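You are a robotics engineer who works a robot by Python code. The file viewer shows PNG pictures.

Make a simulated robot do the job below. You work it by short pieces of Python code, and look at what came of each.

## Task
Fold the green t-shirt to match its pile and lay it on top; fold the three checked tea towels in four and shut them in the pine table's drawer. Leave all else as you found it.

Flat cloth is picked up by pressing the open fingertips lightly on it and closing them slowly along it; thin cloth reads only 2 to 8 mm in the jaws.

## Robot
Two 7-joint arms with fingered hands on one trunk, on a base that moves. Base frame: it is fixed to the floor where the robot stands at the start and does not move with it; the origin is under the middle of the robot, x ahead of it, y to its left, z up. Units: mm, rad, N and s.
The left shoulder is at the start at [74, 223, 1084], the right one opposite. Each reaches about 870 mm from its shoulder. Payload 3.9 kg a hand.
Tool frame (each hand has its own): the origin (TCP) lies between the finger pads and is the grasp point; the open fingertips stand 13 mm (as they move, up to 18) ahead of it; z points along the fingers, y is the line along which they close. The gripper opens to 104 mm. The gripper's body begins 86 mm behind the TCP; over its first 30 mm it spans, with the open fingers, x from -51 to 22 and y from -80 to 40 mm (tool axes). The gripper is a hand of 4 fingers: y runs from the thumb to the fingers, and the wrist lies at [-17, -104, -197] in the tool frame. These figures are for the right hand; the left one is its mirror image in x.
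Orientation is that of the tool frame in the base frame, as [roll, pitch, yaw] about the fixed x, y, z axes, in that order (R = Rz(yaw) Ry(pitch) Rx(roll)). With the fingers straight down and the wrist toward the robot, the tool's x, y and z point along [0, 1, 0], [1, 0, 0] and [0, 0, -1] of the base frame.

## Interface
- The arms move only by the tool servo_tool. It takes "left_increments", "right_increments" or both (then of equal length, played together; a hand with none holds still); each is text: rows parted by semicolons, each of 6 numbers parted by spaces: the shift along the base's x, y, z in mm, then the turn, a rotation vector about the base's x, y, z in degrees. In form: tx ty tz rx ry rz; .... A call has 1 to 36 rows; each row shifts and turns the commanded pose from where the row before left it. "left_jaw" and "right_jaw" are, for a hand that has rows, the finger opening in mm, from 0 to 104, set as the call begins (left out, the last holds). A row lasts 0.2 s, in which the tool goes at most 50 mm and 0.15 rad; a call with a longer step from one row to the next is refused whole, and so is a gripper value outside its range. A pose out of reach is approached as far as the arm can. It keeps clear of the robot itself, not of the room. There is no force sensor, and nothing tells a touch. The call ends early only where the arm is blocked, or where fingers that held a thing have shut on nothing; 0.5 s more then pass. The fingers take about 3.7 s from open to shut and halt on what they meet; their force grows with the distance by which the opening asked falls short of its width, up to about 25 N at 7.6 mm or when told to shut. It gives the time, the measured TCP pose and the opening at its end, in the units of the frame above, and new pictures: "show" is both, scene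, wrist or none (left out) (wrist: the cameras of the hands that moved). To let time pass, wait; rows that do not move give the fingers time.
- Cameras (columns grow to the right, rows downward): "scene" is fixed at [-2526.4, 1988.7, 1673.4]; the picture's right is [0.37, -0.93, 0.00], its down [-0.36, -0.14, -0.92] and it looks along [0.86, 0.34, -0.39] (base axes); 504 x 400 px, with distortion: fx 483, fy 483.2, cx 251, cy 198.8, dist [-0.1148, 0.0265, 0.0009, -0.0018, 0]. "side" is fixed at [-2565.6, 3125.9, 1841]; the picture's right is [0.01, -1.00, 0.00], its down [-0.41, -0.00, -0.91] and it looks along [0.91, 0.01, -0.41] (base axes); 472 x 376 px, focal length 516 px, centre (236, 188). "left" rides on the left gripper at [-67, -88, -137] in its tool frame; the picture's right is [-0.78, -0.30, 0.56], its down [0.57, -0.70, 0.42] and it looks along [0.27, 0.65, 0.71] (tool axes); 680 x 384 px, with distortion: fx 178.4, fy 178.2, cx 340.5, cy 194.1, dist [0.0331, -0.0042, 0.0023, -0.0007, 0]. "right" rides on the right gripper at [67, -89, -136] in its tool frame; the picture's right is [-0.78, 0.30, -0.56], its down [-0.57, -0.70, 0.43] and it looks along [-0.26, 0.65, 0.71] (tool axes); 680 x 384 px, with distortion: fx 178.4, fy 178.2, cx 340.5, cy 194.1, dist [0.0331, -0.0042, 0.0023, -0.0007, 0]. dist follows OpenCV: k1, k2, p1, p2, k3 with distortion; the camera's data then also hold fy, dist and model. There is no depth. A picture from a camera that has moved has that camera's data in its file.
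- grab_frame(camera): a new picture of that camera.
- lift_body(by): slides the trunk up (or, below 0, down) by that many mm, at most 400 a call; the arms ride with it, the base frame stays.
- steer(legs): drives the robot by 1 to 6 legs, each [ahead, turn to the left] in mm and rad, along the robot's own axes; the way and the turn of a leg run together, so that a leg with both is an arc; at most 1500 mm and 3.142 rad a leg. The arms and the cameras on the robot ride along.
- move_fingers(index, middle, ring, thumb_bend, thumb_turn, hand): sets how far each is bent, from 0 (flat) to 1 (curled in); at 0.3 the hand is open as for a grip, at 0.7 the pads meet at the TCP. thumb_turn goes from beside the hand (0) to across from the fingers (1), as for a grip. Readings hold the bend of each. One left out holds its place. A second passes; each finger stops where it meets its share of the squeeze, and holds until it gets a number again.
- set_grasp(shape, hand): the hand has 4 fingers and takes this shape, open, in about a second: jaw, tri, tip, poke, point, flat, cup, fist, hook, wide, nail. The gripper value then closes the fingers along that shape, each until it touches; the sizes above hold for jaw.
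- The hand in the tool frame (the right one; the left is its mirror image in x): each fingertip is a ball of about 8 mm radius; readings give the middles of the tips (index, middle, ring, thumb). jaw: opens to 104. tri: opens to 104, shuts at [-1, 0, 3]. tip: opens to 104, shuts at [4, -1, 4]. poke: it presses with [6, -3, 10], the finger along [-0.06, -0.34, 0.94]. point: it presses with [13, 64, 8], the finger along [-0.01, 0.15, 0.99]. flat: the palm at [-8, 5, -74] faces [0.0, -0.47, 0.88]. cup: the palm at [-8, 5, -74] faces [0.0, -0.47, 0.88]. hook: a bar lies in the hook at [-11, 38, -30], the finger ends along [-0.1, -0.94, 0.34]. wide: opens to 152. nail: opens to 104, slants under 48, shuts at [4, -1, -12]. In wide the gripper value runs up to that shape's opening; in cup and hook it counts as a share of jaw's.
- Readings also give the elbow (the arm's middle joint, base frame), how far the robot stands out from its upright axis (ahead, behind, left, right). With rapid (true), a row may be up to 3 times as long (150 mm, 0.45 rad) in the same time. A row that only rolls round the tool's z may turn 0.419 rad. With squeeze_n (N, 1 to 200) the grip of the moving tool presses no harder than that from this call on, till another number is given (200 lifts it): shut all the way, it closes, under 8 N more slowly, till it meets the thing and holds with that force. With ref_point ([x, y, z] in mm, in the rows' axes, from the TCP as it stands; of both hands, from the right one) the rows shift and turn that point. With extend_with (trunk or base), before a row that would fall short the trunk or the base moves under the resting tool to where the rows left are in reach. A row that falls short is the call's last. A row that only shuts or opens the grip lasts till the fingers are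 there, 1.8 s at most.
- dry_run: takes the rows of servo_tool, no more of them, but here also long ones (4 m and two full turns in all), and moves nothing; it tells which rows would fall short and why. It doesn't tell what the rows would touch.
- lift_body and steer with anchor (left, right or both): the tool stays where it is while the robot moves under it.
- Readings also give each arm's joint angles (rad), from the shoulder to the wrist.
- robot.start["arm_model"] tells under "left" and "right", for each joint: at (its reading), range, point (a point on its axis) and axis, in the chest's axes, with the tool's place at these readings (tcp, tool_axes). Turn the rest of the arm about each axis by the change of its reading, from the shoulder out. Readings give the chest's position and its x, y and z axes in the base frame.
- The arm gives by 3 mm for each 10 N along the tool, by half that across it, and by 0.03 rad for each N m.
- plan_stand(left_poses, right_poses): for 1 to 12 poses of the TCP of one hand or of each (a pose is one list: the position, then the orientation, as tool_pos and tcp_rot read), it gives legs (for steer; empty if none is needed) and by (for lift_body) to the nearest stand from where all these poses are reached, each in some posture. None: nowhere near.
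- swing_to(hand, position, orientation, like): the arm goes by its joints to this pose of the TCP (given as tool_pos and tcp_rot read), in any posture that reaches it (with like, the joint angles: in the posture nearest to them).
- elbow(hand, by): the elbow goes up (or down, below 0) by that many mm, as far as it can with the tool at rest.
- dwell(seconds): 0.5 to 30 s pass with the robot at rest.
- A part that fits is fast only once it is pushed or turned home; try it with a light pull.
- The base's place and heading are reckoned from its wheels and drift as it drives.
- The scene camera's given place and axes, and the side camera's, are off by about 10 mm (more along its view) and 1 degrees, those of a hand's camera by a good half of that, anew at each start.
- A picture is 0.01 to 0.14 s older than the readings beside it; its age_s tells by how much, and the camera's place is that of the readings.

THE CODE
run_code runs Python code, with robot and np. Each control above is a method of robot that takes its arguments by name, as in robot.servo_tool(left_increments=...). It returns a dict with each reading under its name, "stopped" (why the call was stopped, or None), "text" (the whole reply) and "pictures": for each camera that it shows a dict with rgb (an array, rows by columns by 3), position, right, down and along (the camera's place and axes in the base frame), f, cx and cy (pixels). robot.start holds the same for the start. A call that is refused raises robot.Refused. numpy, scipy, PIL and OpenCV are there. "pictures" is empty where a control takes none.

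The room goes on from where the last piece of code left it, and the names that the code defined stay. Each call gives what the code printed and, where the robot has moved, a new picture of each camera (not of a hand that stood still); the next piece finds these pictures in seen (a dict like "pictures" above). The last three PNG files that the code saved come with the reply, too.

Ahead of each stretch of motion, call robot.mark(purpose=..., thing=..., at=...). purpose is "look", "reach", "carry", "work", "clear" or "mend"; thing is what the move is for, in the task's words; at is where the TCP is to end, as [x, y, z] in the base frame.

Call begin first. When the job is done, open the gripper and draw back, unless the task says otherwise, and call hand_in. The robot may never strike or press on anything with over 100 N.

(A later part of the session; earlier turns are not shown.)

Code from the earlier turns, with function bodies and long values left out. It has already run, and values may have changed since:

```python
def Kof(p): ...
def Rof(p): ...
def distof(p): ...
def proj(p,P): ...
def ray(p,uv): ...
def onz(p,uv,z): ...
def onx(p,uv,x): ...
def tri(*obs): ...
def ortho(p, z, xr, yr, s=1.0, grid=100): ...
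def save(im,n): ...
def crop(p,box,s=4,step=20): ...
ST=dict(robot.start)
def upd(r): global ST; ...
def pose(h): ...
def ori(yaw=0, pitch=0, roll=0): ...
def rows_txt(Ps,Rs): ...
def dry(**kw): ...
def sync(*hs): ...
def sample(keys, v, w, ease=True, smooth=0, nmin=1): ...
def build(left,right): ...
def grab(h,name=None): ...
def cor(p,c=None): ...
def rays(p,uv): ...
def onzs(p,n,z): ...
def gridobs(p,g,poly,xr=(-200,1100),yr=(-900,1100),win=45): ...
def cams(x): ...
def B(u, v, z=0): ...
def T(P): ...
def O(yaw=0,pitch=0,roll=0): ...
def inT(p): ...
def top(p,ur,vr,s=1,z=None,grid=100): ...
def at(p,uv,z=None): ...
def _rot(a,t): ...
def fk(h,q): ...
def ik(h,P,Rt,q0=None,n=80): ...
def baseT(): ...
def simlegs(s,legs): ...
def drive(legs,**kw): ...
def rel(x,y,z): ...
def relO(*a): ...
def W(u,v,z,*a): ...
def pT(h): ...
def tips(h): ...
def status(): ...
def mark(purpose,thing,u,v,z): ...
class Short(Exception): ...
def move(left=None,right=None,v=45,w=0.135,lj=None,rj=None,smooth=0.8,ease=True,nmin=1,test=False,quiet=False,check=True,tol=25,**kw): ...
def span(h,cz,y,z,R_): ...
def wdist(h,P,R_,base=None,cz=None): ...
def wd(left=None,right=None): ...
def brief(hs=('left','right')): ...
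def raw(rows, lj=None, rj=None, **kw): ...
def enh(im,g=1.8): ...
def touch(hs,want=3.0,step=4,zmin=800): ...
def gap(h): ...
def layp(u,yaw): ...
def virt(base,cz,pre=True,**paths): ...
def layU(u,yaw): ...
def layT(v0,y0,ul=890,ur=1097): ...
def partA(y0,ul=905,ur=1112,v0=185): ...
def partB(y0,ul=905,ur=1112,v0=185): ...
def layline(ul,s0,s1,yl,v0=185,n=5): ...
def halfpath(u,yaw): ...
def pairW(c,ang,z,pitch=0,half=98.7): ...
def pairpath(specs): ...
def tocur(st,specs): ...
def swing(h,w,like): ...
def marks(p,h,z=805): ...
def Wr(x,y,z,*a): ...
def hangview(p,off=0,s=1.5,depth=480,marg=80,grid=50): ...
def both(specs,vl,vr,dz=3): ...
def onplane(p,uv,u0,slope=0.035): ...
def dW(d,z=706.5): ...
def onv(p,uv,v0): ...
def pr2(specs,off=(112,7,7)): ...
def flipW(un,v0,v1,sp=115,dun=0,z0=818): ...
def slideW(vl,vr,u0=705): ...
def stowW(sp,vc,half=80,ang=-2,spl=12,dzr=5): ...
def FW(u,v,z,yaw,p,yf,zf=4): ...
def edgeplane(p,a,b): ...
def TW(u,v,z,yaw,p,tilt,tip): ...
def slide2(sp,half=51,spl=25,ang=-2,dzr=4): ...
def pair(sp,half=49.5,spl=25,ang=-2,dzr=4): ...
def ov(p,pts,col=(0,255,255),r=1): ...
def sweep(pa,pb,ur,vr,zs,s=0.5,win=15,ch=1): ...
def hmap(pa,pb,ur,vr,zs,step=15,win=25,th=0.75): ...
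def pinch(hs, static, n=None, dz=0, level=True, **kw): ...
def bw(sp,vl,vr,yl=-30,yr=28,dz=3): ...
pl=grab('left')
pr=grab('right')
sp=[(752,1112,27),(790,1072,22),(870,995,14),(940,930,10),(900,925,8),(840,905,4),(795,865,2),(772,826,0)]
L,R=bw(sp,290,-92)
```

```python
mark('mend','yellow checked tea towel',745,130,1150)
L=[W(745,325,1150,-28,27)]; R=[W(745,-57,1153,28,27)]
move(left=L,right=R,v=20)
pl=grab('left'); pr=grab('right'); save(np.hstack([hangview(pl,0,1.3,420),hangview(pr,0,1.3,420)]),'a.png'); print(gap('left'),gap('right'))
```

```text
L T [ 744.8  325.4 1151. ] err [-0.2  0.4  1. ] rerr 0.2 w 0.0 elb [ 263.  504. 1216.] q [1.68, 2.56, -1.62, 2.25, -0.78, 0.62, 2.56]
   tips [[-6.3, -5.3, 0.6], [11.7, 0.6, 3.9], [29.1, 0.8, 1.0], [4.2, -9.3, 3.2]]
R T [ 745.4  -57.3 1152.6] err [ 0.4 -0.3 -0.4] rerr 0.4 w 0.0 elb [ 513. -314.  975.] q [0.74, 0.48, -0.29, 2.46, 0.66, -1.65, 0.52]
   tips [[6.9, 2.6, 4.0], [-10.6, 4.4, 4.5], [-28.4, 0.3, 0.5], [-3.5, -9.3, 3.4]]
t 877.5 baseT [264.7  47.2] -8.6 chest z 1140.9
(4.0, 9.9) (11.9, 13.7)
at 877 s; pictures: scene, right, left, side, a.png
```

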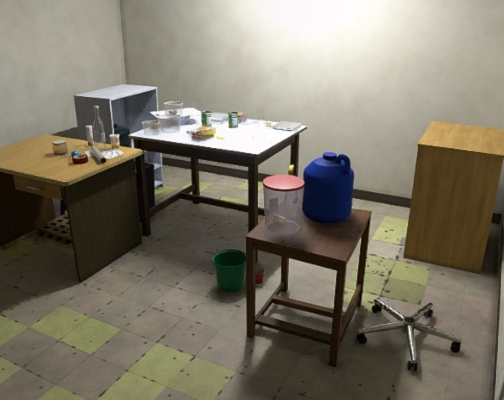

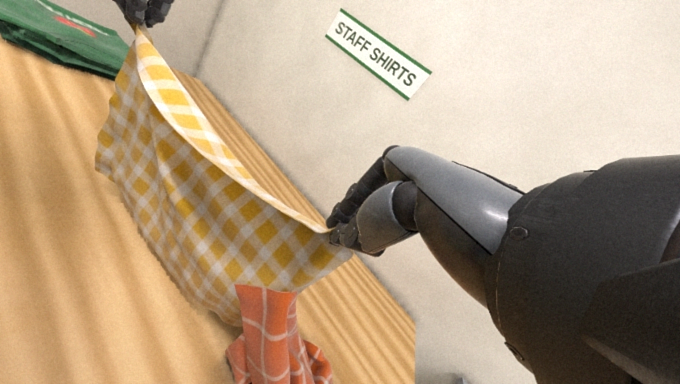

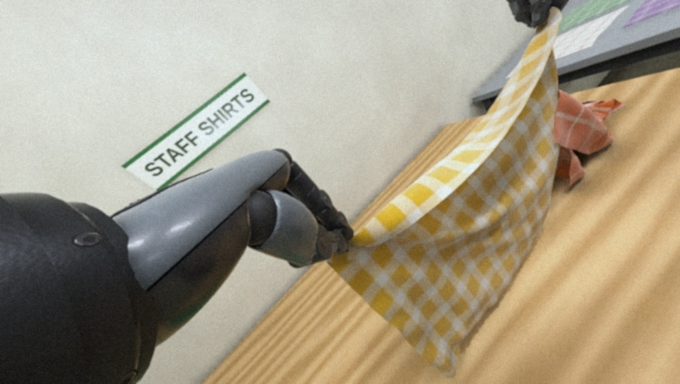

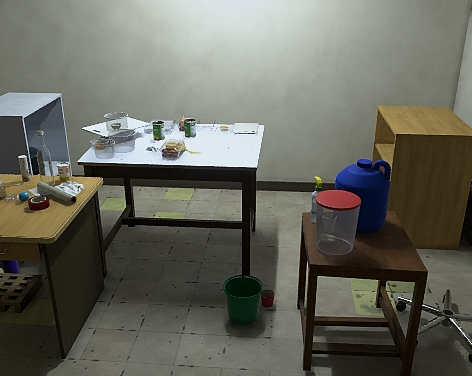

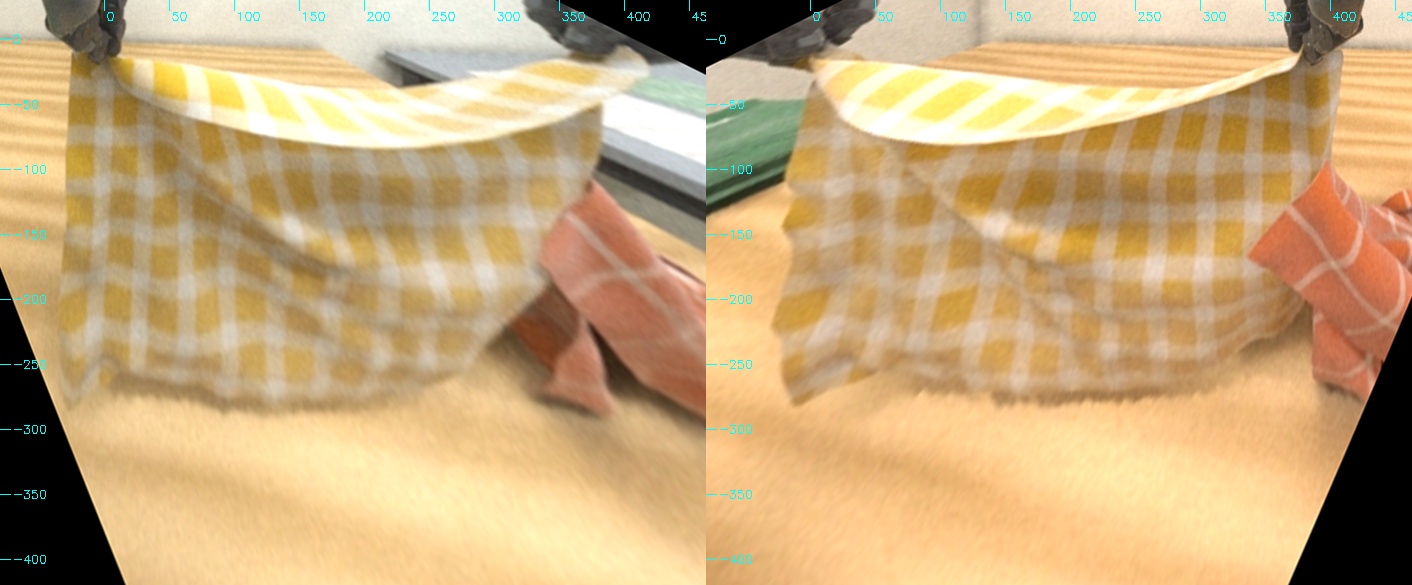

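```python
sp=[(641,1150,27),(650,1088,26),(720,1078,22),(790,1062,18),(850,1000,14),(900,935,10),(865,930,8),(800,912,4),(750,870,2),(727,826,0)]
L,R=bw(sp,335,-47)
print(virt((161,63,-8.6),1141,pre=False,left=L,right=R))
print(ST['left_joints'] if 'left_joints' in ST else [k for k in ST])
print([ (j['range']) for j in robot.start['arm_model']['left']['joints']] if 'joints' in robot.start['arm_model']['left'] else robot.start['arm_model']['left'].keys())
```

```text
every row is in reach
['stopped', 'text', 'clock', 'left_tool_pos', 'left_tcp_rot', 'left_width', 'left_shape', 'left_bend', 'left_fingertips', 'left_joint angles', 'left_elbow', 'right_tool_pos', 'right_tcp_rot', 'right_width', 'right_shape', 'right_bend', 'right_fingertips', 'right_joint angles', 'right_elbow', 'trunk travel left (down, up)', 'robot x, y, heading', 'stands out', 'chest position', 'chest axes', 'pictures', 'arm_model', "left joints allow a turn about the tool's z of", "right joints allow a turn about the tool's z of", 'left hand out of reach, approached as far as the arm can', 'right hand out of reach, approached as far as the arm can']
dict_keys(['at', 'range', 'point', 'axis', 'slides', 'tcp', 'tool_axes'])
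at 878 s; pictures: scene, side
```

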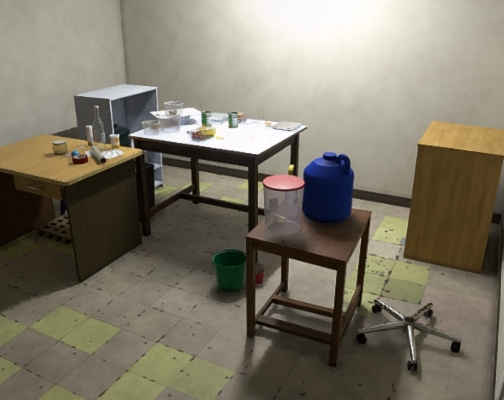

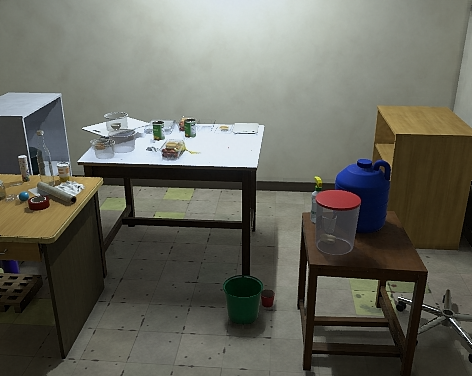

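```python
mark('work','yellow checked tea towel',810,144,1040)
drive([[-105,0]])
sp=[(652,1085,26),(720,1068,22),(810,1040,17)]
L,R=bw(sp,335,-47)
move(left=L,right=R,v=[20,22,22])
pl=grab('left'); pr=grab('right'); save(top(pl,(560,1000),(-300,450),1.4,z=808,grid=50),'a.png'); save(top(pr,(560,1000),(-300,450),1.4,z=808,grid=50),'b.png'); print(gap('left'),gap('right'))
```

```text
steer None baseT [160.1  58.6] -8.061448653257496 out [540.0, 240.0, 540.0, 390.0]
L T [ 809.3  334.4 1040.2] err [-0.7 -0.6  0.2] rerr 0.2 w 0.0 elb [ 355.  531. 1241.] q [1.57, 1.86, -1.78, 1.72, -0.76, 0.46, 2.48]
   tips [[-6.3, -5.3, 0.6], [10.3, 2.0, 3.4], [29.1, 0.8, 1.0], [4.2, -9.3, 3.2]]
R T [ 808.7  -47.6 1043.3] err [-1.3 -0.6  0.3] rerr 0.2 w 0.0 elb [ 434. -279.  992.] q [0.84, 0.43, -0.44, 1.82, 0.68, -1.32, 0.27]
   tips [[6.9, 2.6, 4.0], [-10.6, 4.4, 4.5], [-28.4, 0.3, 0.5], [-3.5, -9.3, 3.4]]
t 883.1 baseT [160.1  58.6] -8.2 chest z 1141.7
(4.0, 11.3) (11.9, 13.7)
at 883 s; pictures: scene, right, left, side, a.png, b.png
```

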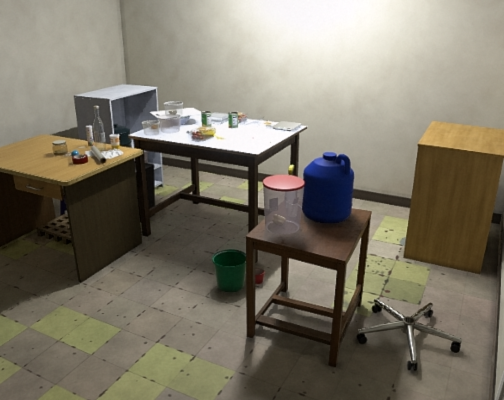

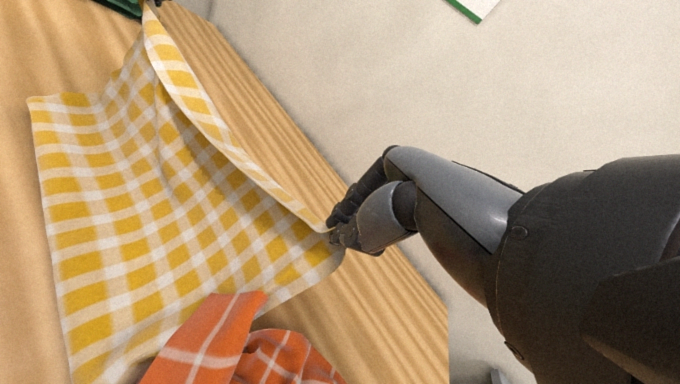

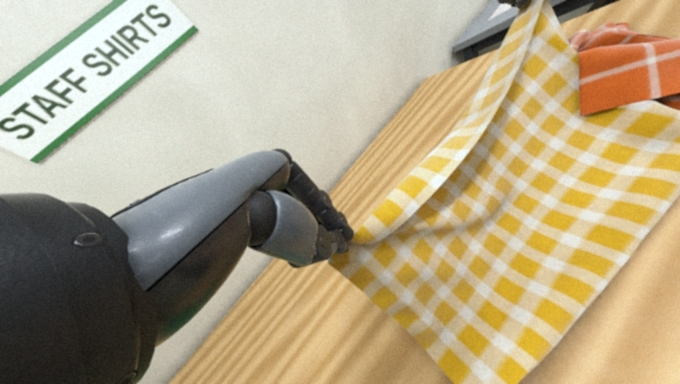

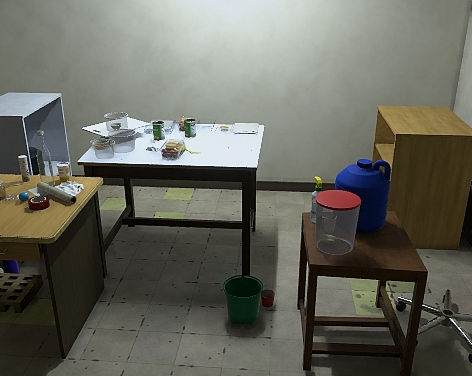

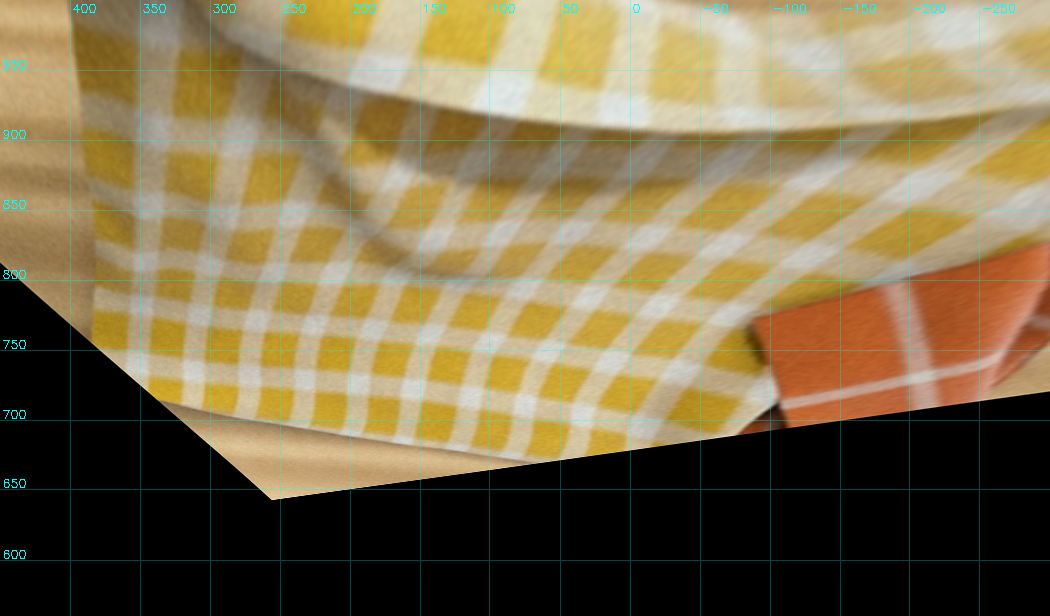

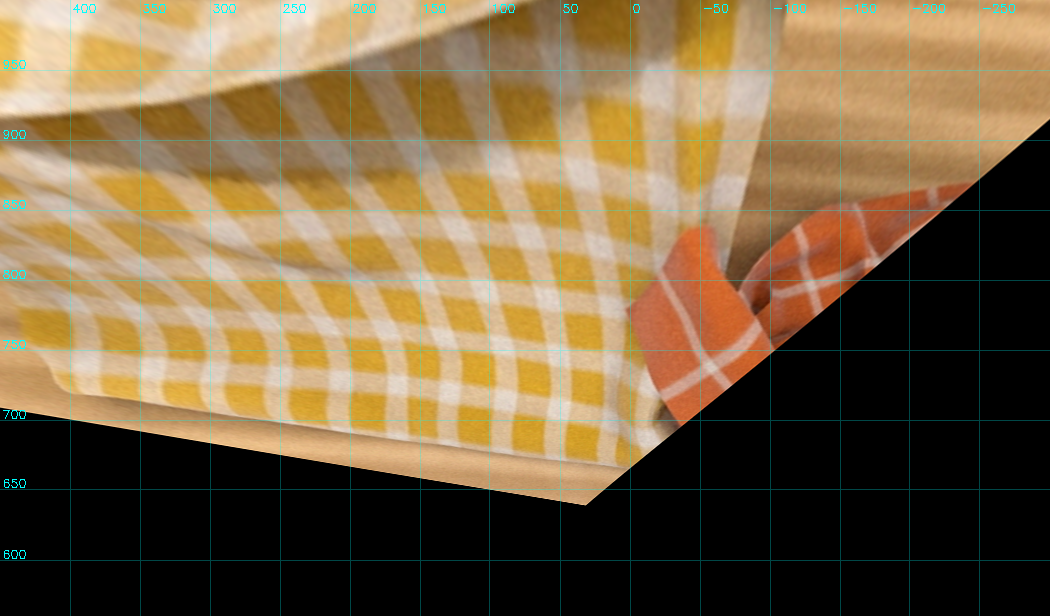

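```python
a=np.radians(-8); dd=np.array([np.cos(a),np.sin(a)]); rr=np.array([np.sin(a),-np.cos(a)]); C0=np.array([720,392.])
def fw(sp,x0=30,sep=382,yl=-36,yr=20,dz=3):
    L=[];R=[]
    for s,z,p in sp:
        q=C0+dd*s+rr*x0; L.append(W(q[0],q[1],z,yl,p)); q=q+rr*sep; R.append(W(q[0],q[1],z+dz,yr,p))
    return L,R
L,R=fw([(165,985,13),(205,930,10),(170,925,8),(108,912,5),(68,878,2)])
mark('work','yellow checked tea towel',724,168,826)
move(left=L,right=R,v=[20,20,16,20,18])
pl=grab('left'); pr=grab('right'); save(top(pl,(600,950),(-200,450),1.7,z=808,grid=50),'a.png'); save(top(pr,(600,950),(-200,450),1.7,z=808,grid=50),'b.png'); print(gap('left'),gap('right'))
```

```text
L T [782.3 352.  878.1] err [-0.9 -0.9  0.1] rerr 0.2 w 0.0 elb [ 404.  520. 1217.] q [1.42, 1.67, -1.94, 1.61, -0.64, 0.44, 2.23]
   tips [[-6.2, -5.1, 1.5], [11.9, 3.1, 4.7], [29.1, 0.8, 1.0], [4.1, -7.9, 3.2]]
R T [729.2 -25.9 881.1] err [-0.8 -0.5  0.1] rerr 0.3 w 0.0 elb [ 375. -269.  926.] q [0.58, 0.38, -0.67, 1.92, 0.4, -1.42, 0.48]
   tips [[6.9, 2.6, 4.0], [-10.6, 4.4, 4.5], [-28.4, 0.3, 0.5], [-3.0, -8.1, 2.9]]
t 887.2 baseT [160.1  58.6] -8.2 chest z 1140.9
(2.8, 11.0) (10.7, 12.5)
at 887 s; pictures: scene, right, left, side, a.png, b.png
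```

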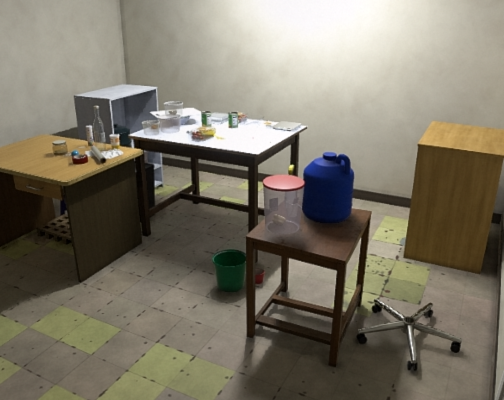

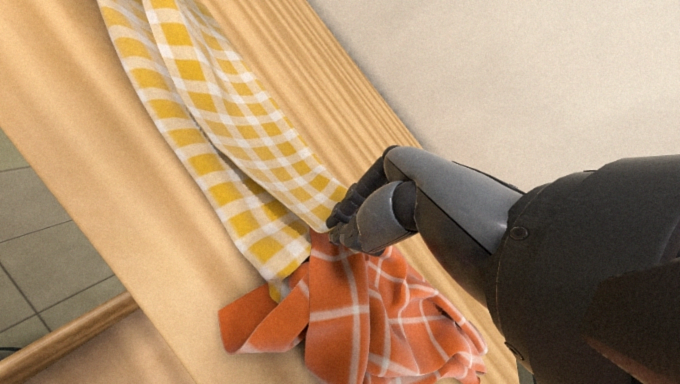

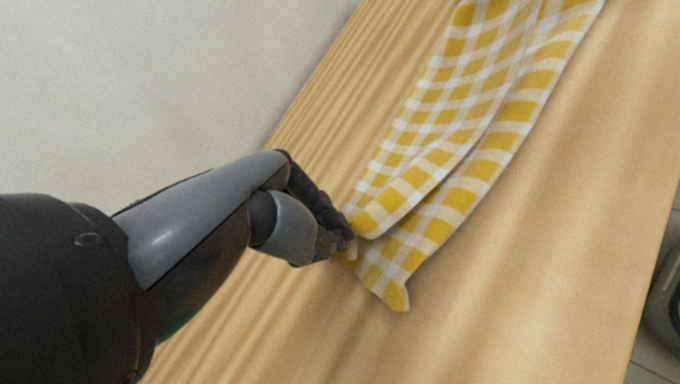

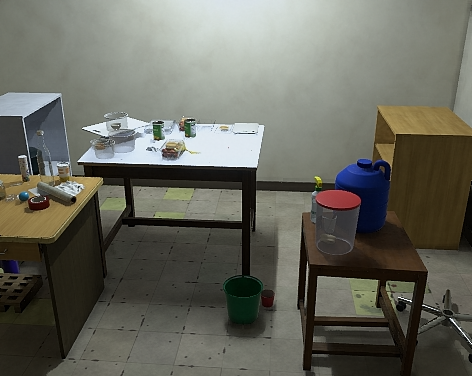

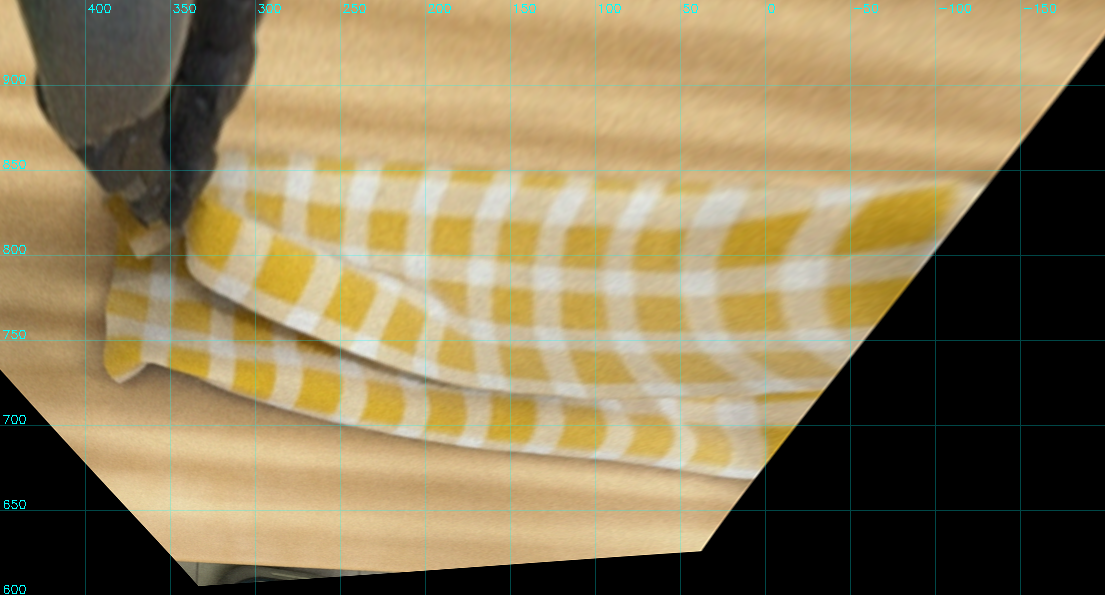

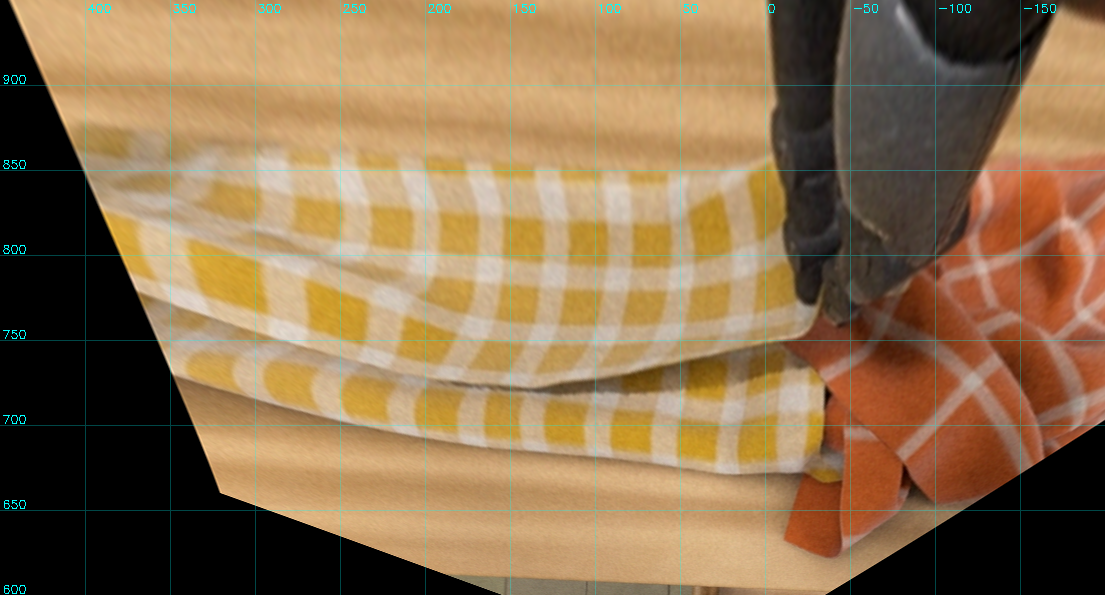

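```python
L=[W(765,357,842,-36,1),W(758,359,820,-36,0)]; R=[W(710,-22,856,20,1),W(702,-21,838,20,0)]
move(left=L,right=R,v=[14,9],quiet=True); brief()
mark('clear','yellow checked tea towel',735,168,930)
raw({'left':[(0,0,0),(-1,1,0),(-1,1,0),(-1,1,1),(0,0,2),(0,0,4),(0,0,6)],'right':[(0,0,0),(-1,0,0),(-1,0,0),(-1,0,1),(0,0,2),(0,0,4),(0,0,6)]},lj=40,rj=40)
move(left=[W(755,360,870,-36,0),W(760,260,930,-36,0)],right=[W(699,-22,885,20,0),W(715,-70,935,20,-4)],v=[18,30])
pl=grab('left'); pr=grab('right'); save(top(pl,(600,950),(-200,450),1.7,z=808,grid=50),'a.png'); save(top(pr,(580,980),(-420,200),1.9,z=812,grid=50),'b.png')
```

```text
L cmd z 820.0 err [-0.6 -0.8  0.5] rot [-0.3 -0.2 -0. ] w 0.0 tips [[-6.2, -5.1, 1.5], [11.9, 3.1, 4.7], [29.1, 0.8, 1.0], [4.1, -7.9, 3.2]] [0.73, 0.71, 0.72, 0.7, 1.0]
R cmd z 838.0 err [-0.6 -0.5  0.6] rot [-0.2 -0.3  0.1] w 0.0 tips [[6.9, 2.6, 4.0], [-10.6, 4.4, 4.5], [-28.4, 0.3, 0.5], [-3.0, -8.1, 2.9]] [0.7, 0.7, 0.72, 0.7, 1.0]
L T [759.4 259.7 930.6] err [-0.6 -0.3  0.6] rerr 0.2 w 39.7 elb [ 413.  508. 1246.] q [1.72, 1.64, -2.02, 1.77, -1.1, 0.52, 2.84]
   tips [[-9.3, 27.1, 4.3], [10.9, 27.9, 3.8], [31.8, 28.4, -1.0], [0.2, -29.0, 2.8]]
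R T [714.3 -70.2 935. ] err [-0.7 -0.2  0. ] rerr 0.4 w 40.0 elb [ 392. -283.  947.] q [0.65, 0.43, -0.53, 1.98, 0.58, -1.66, 0.43]
   tips [[8.5, 26.5, 3.2], [-11.6, 27.3, 4.1], [-32.1, 27.1, 0.5], [-0.2, -29.3, 2.5]]
t 893.8 baseT [160.1  58.6] -8.2 chest z 1140.9
at 894 s; pictures: scene, right, left, side, a.png, b.png
```

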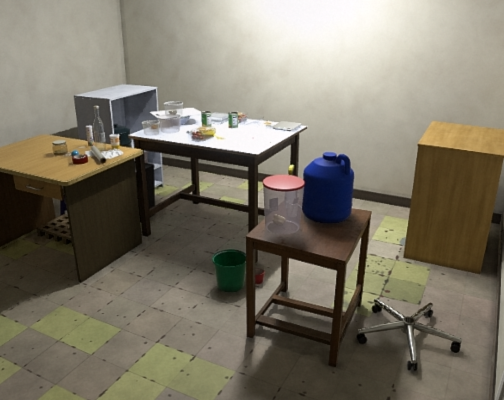

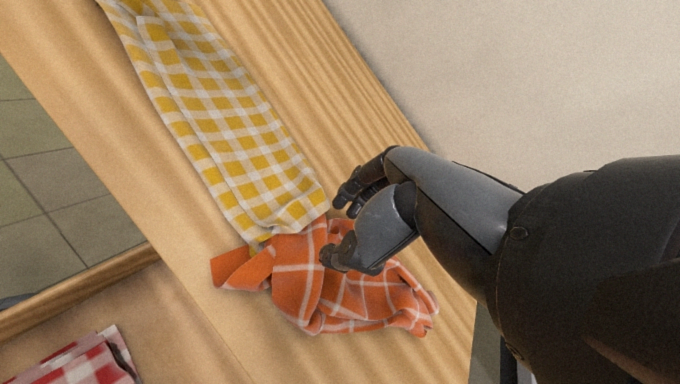

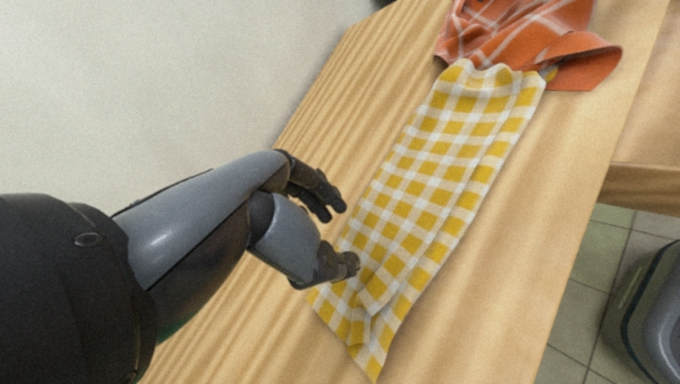

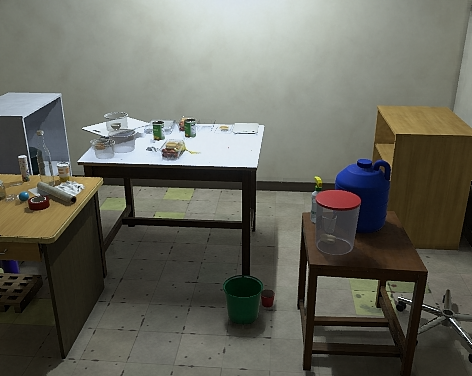

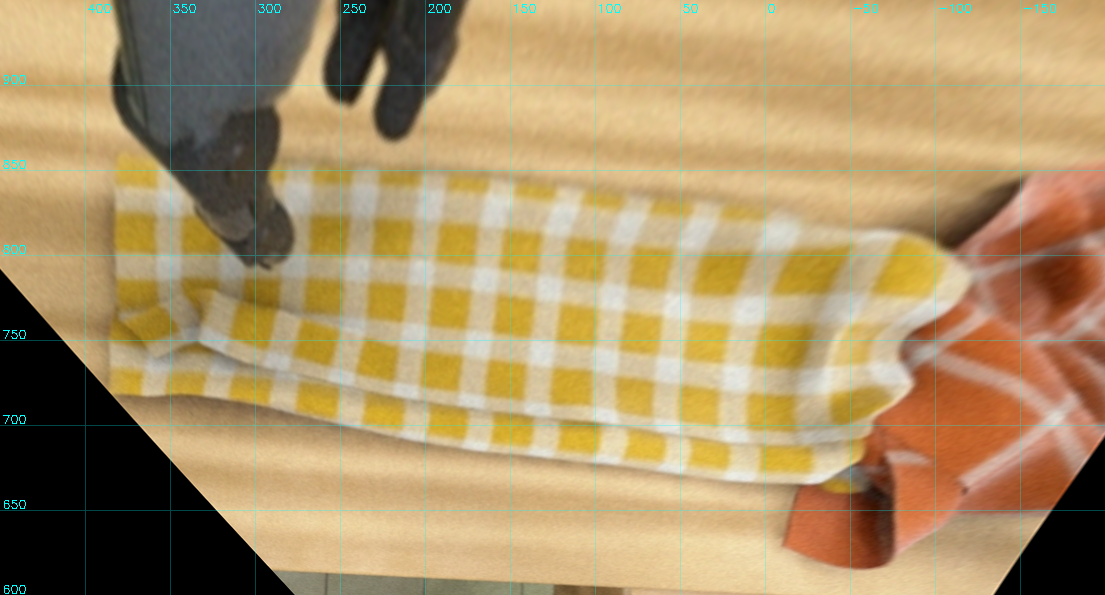

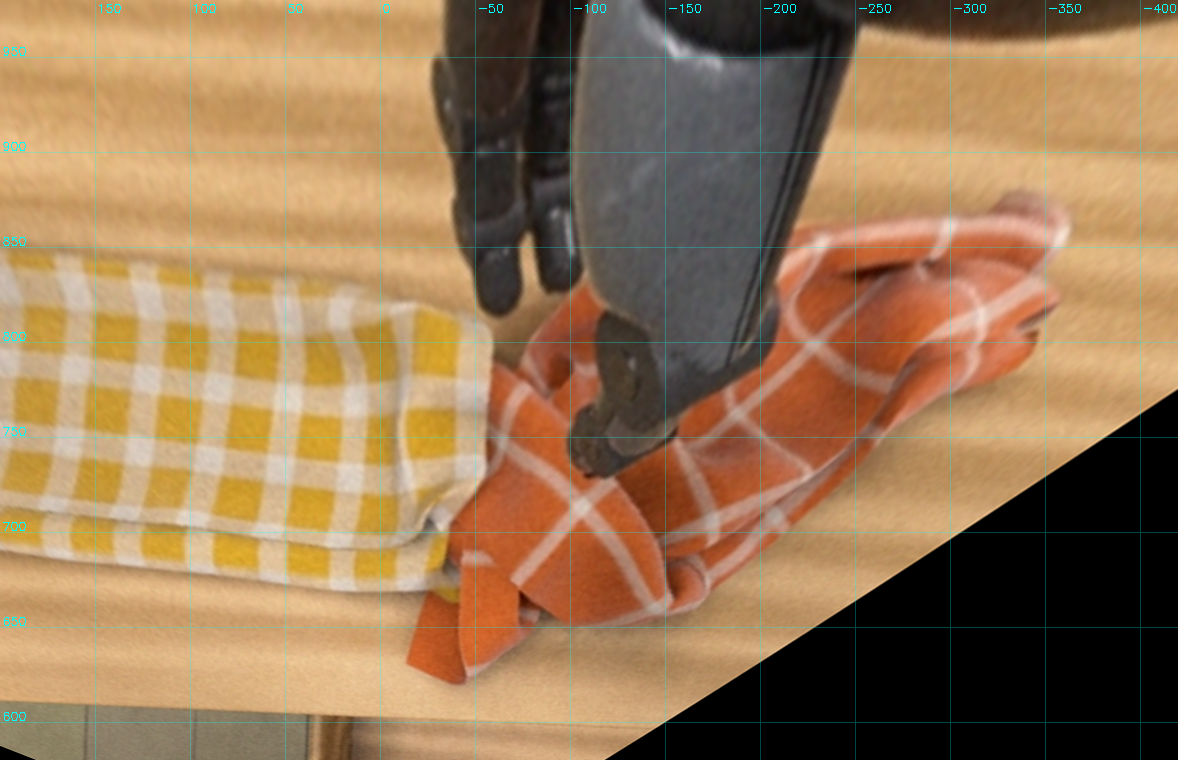

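```python
mark('mend','orange checked tea towel',716,-112,822)
L=[W(762,130,900,-15,0),W(760,66,850,-8,0),W(759,62,824,-8,0)]; R=[W(716,-100,905,18,-1),W(716,-112,865,15,0),W(716,-114,828,15,0)]
move(left=L,right=R,lj=88,rj=70,v=[22,18,10],quiet=True)
touch(['left','right'],want=3.5,zmin=800)
print(np.round(tips('left')),np.round(tips('right')))
pinch(['right'],static=None)
pl=grab('left'); pr=grab('right'); save(crop(pl,(240,0,680,330),3),'a.png'); save(crop(pr,(140,60,480,384),3),'b.png')
```

```text
Traceback (most recent call last):
  File "code334", line 3, in <module>
    move(left=L,right=R,lj=88,rj=70,v=[22,18,10],quiet=True)
    ~~~~^^^^^^^^^^^^^^^^^^^^^^^^^^^^^^^^^^^^^^^^^^^^^^^^^^^^
  File "code20", line 12, in move
    if not ok: raise Short(msg)
               ^^^^^^^^^^^^^^^^
Short: left hand would fall short: row 7, 8, 9, 10, 11, 12 (row 7: joint 5, 7 at its end (1 is at the shoulder); short by 22.0 mm and 0.07 rad; another posture of the arm reaches the last pose; with extend_with the robot looks for a place from which the rows are in reach)
at 894 s; pictures: scene, side
```

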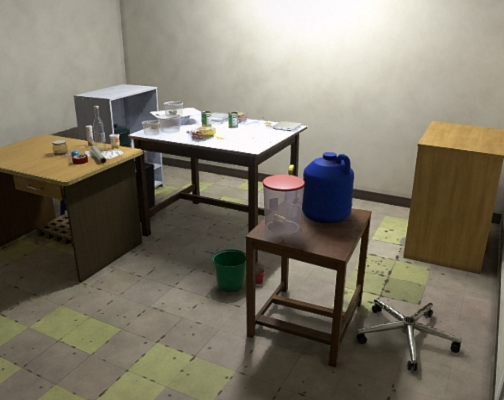

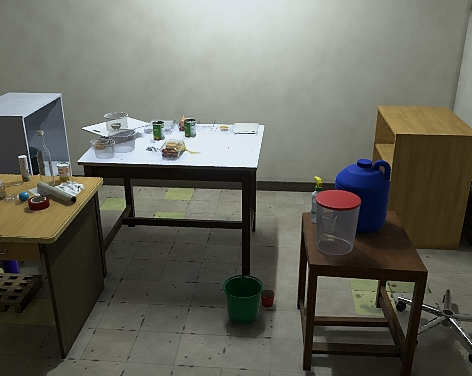

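```python
mark('mend','yellow checked tea towel',760,66,815)
swing('left',W(762,170,925,-18,0),[0.6,0.4,-0.6,1.7,0.5,-1.2,0.4]); status()
```

```text
None
L T [762.  170.  924.4] err [0. 0. 0.] rerr 0.0 w 40.0 elb [435. 426. 960.] q [0.44, 0.75, -0.37, 2.1, 0.61, -1.52, 0.59]
   tips [[-8.5, 27.6, 3.9], [10.9, 27.9, 3.8], [31.8, 28.4, -1.0], [0.2, -29.0, 2.8]]
R T [714.3 -70.1 935.3] err [0. 0. 0.] rerr 0.0 w 40.0 elb [ 392. -283.  947.] q [0.65, 0.43, -0.53, 1.98, 0.58, -1.66, 0.43]
   tips [[8.5, 26.5, 3.2], [-11.6, 27.3, 4.1], [-32.1, 27.1, 0.5], [-0.2, -29.3, 2.5]]
t 898.3 baseT [160.1  58.6] -8.2 chest z 1140.9
at 898 s; pictures: scene, left, side
```

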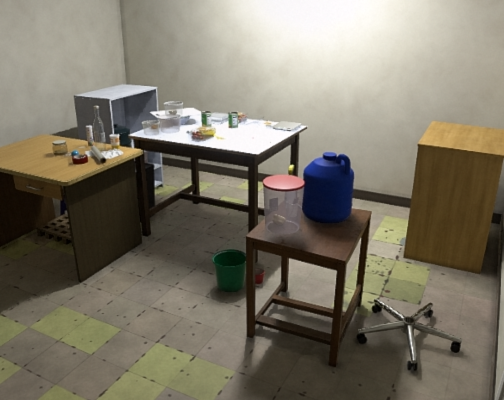

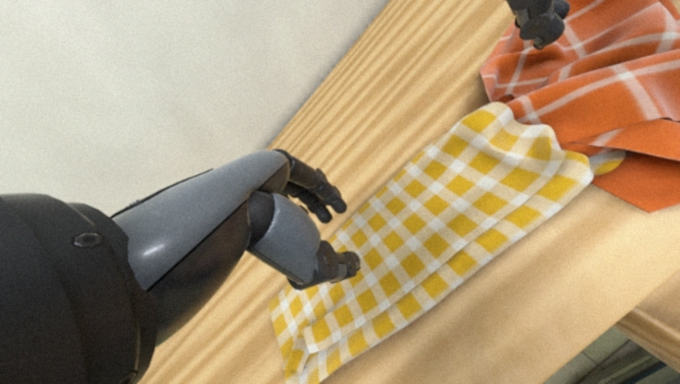

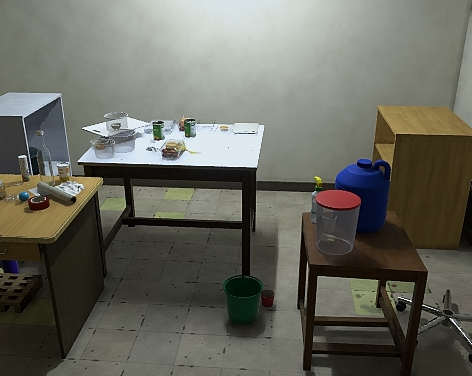

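```python
mark('mend','orange checked tea towel',716,-112,822)
L=[W(761,110,890,-13,0),W(760,66,850,-8,0),W(759,62,824,-8,0)]; R=[W(716,-100,905,18,-1),W(716,-112,865,15,0),W(716,-114,828,15,0)]
move(left=L,right=R,lj=88,rj=70,v=[20,16,10],quiet=True)
touch(['left','right'],want=3.5,zmin=800)
print(np.round(tips('left')),np.round(tips('right')))
pinch(['right'],static=None)
pl=grab('left'); pr=grab('right'); save(crop(pl,(240,0,680,330),3),'a.png'); save(crop(pr,(140,60,480,384),3),'b.png')
```

```text
L cmd z 809.5 err [-1.1  0.1  3.5] rot [ 0.2 -0.5  0.2] w 87.6 tips [[-12.5, 50.9, 4.1], [10.4, 51.9, 3.9], [34.4, 50.8, -0.7], [0.2, -53.0, 2.6]] [0.36, 0.36, 0.36, 0.37, 0.98]
R cmd z 816.0 err [-0.6  0.1  4.8] rot [-0.   0.2 -0.1] w 41.2 tips [[8.7, 28.2, 2.7], [-10.6, 28.4, 3.8], [-31.3, 23.0, -0.1], [0.2, -30.6, 3.1]] [0.55, 0.54, 0.59, 0.55, 1.0]
[[807.  43. 809.]
 [811.  65. 810.]
 [813.  89. 814.]
 [705.  69. 810.]] [[ 740.  -98.  818.]
 [ 746. -117.  817.]
 [ 746. -138.  821.]
 [ 686. -122.  818.]]
R cmd z 816.0 err [0.1 0.5 4.8] rot [ 0.2 -0.4 -0.1] w 8.4 tips [[8.4, 12.0, 4.3], [-10.9, 11.9, 3.8], [-29.8, 7.4, 0.5], [1.5, -5.6, -0.7]] [0.67, 0.66, 0.7, 0.68, 1.0]
gap {'right': (17.6, 17.5)}
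at 907 s; pictures: scene, right, left, side, a.png, b.png
```

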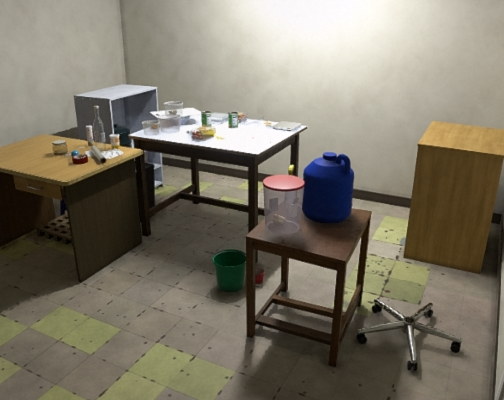

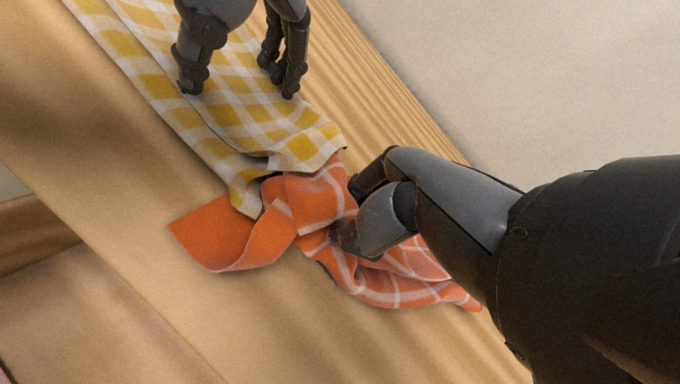

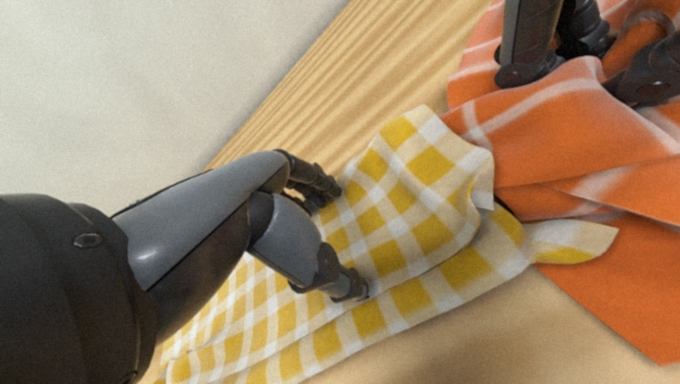

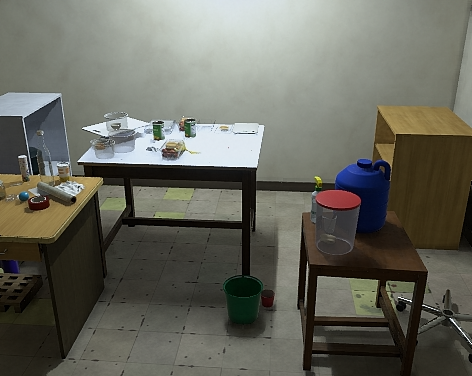

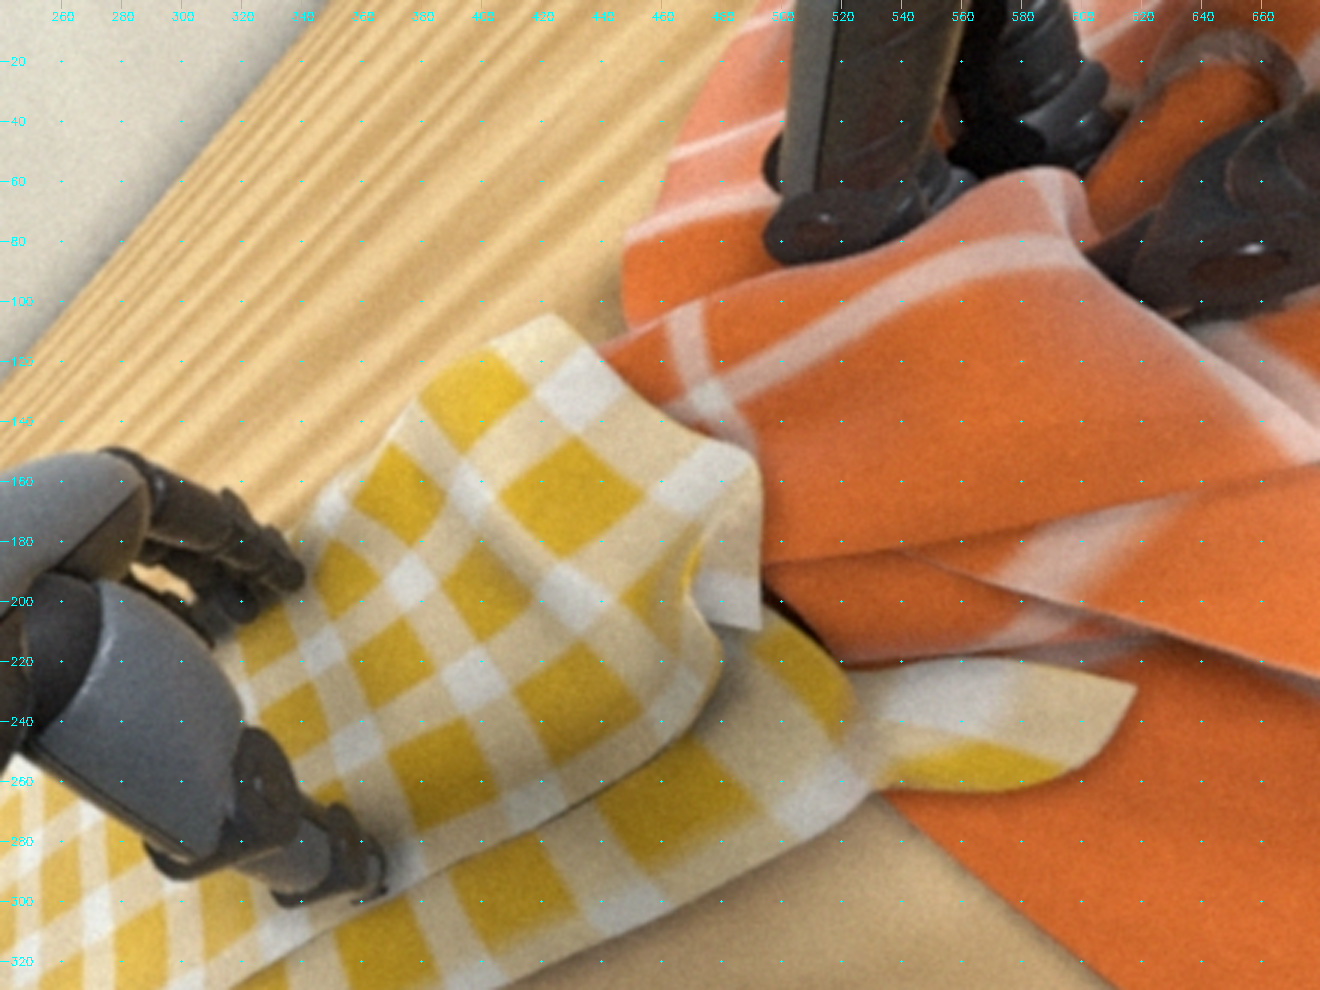

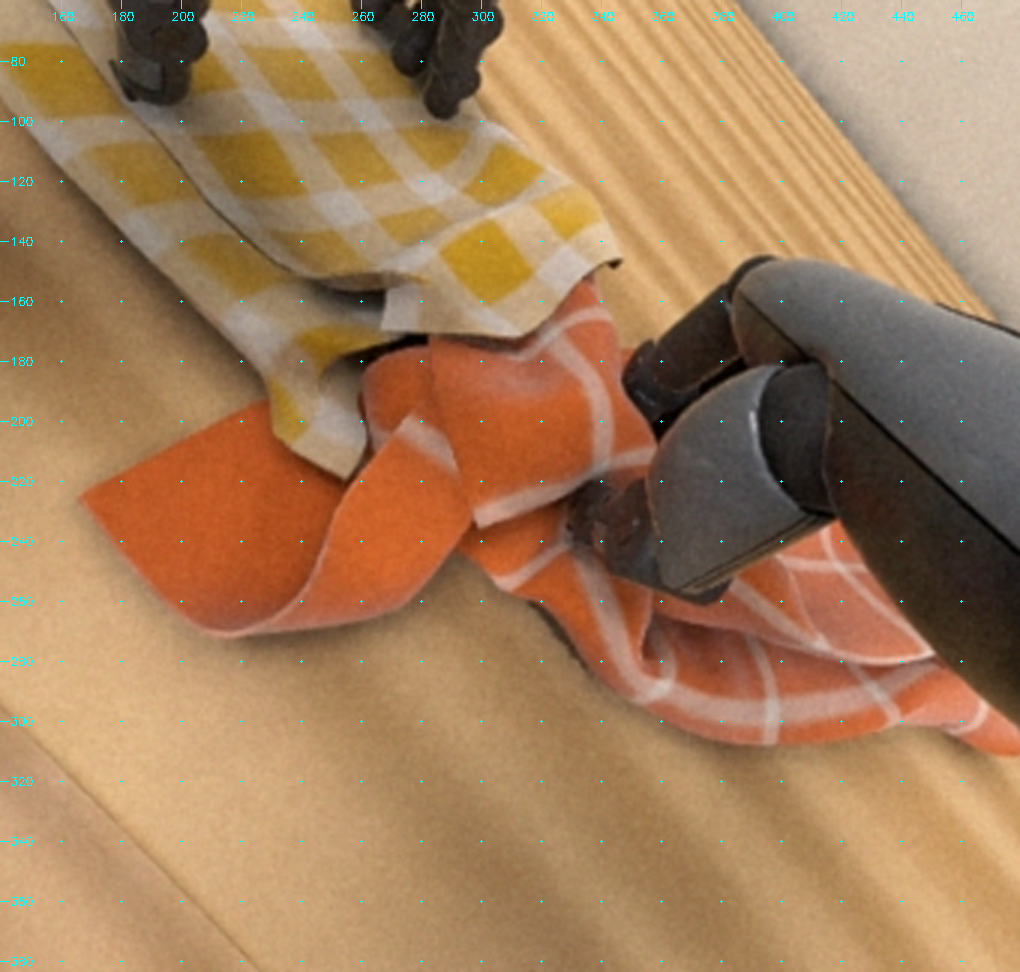

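```python
mark('mend','orange checked tea towel',735,-215,850)
move(right=[W(717,-125,842,15,0),W(725,-165,848,15,0)],v=9,quiet=True); brief()
pl1=grab('left'); pr1=grab('right')
save(crop(pl1,(240,0,680,330),3),'a.png'); save(crop(pr1,(100,0,440,330),3),'b.png')
```

```text
L cmd z 809.5 err [-0.6 -1.1  3.7] rot [ 0.  -0.4 -0.2] w 83.5 tips [[-11.2, 48.0, 3.8], [11.5, 49.2, 4.4], [33.3, 43.4, -0.5], [0.8, -49.8, 2.8]] [0.39, 0.38, 0.42, 0.38, 0.99]
R cmd z 848.0 err [-0.3  0.2  0.4] rot [ 0.1 -0.  -0. ] w 5.5 tips [[8.4, 12.0, 4.3], [-10.9, 11.9, 3.8], [-30.1, 3.7, -0.2], [1.5, -5.6, -0.7]] [0.66, 0.67, 0.71, 0.69, 1.0]
at 909 s; pictures: scene, right, side, a.png, b.png
```

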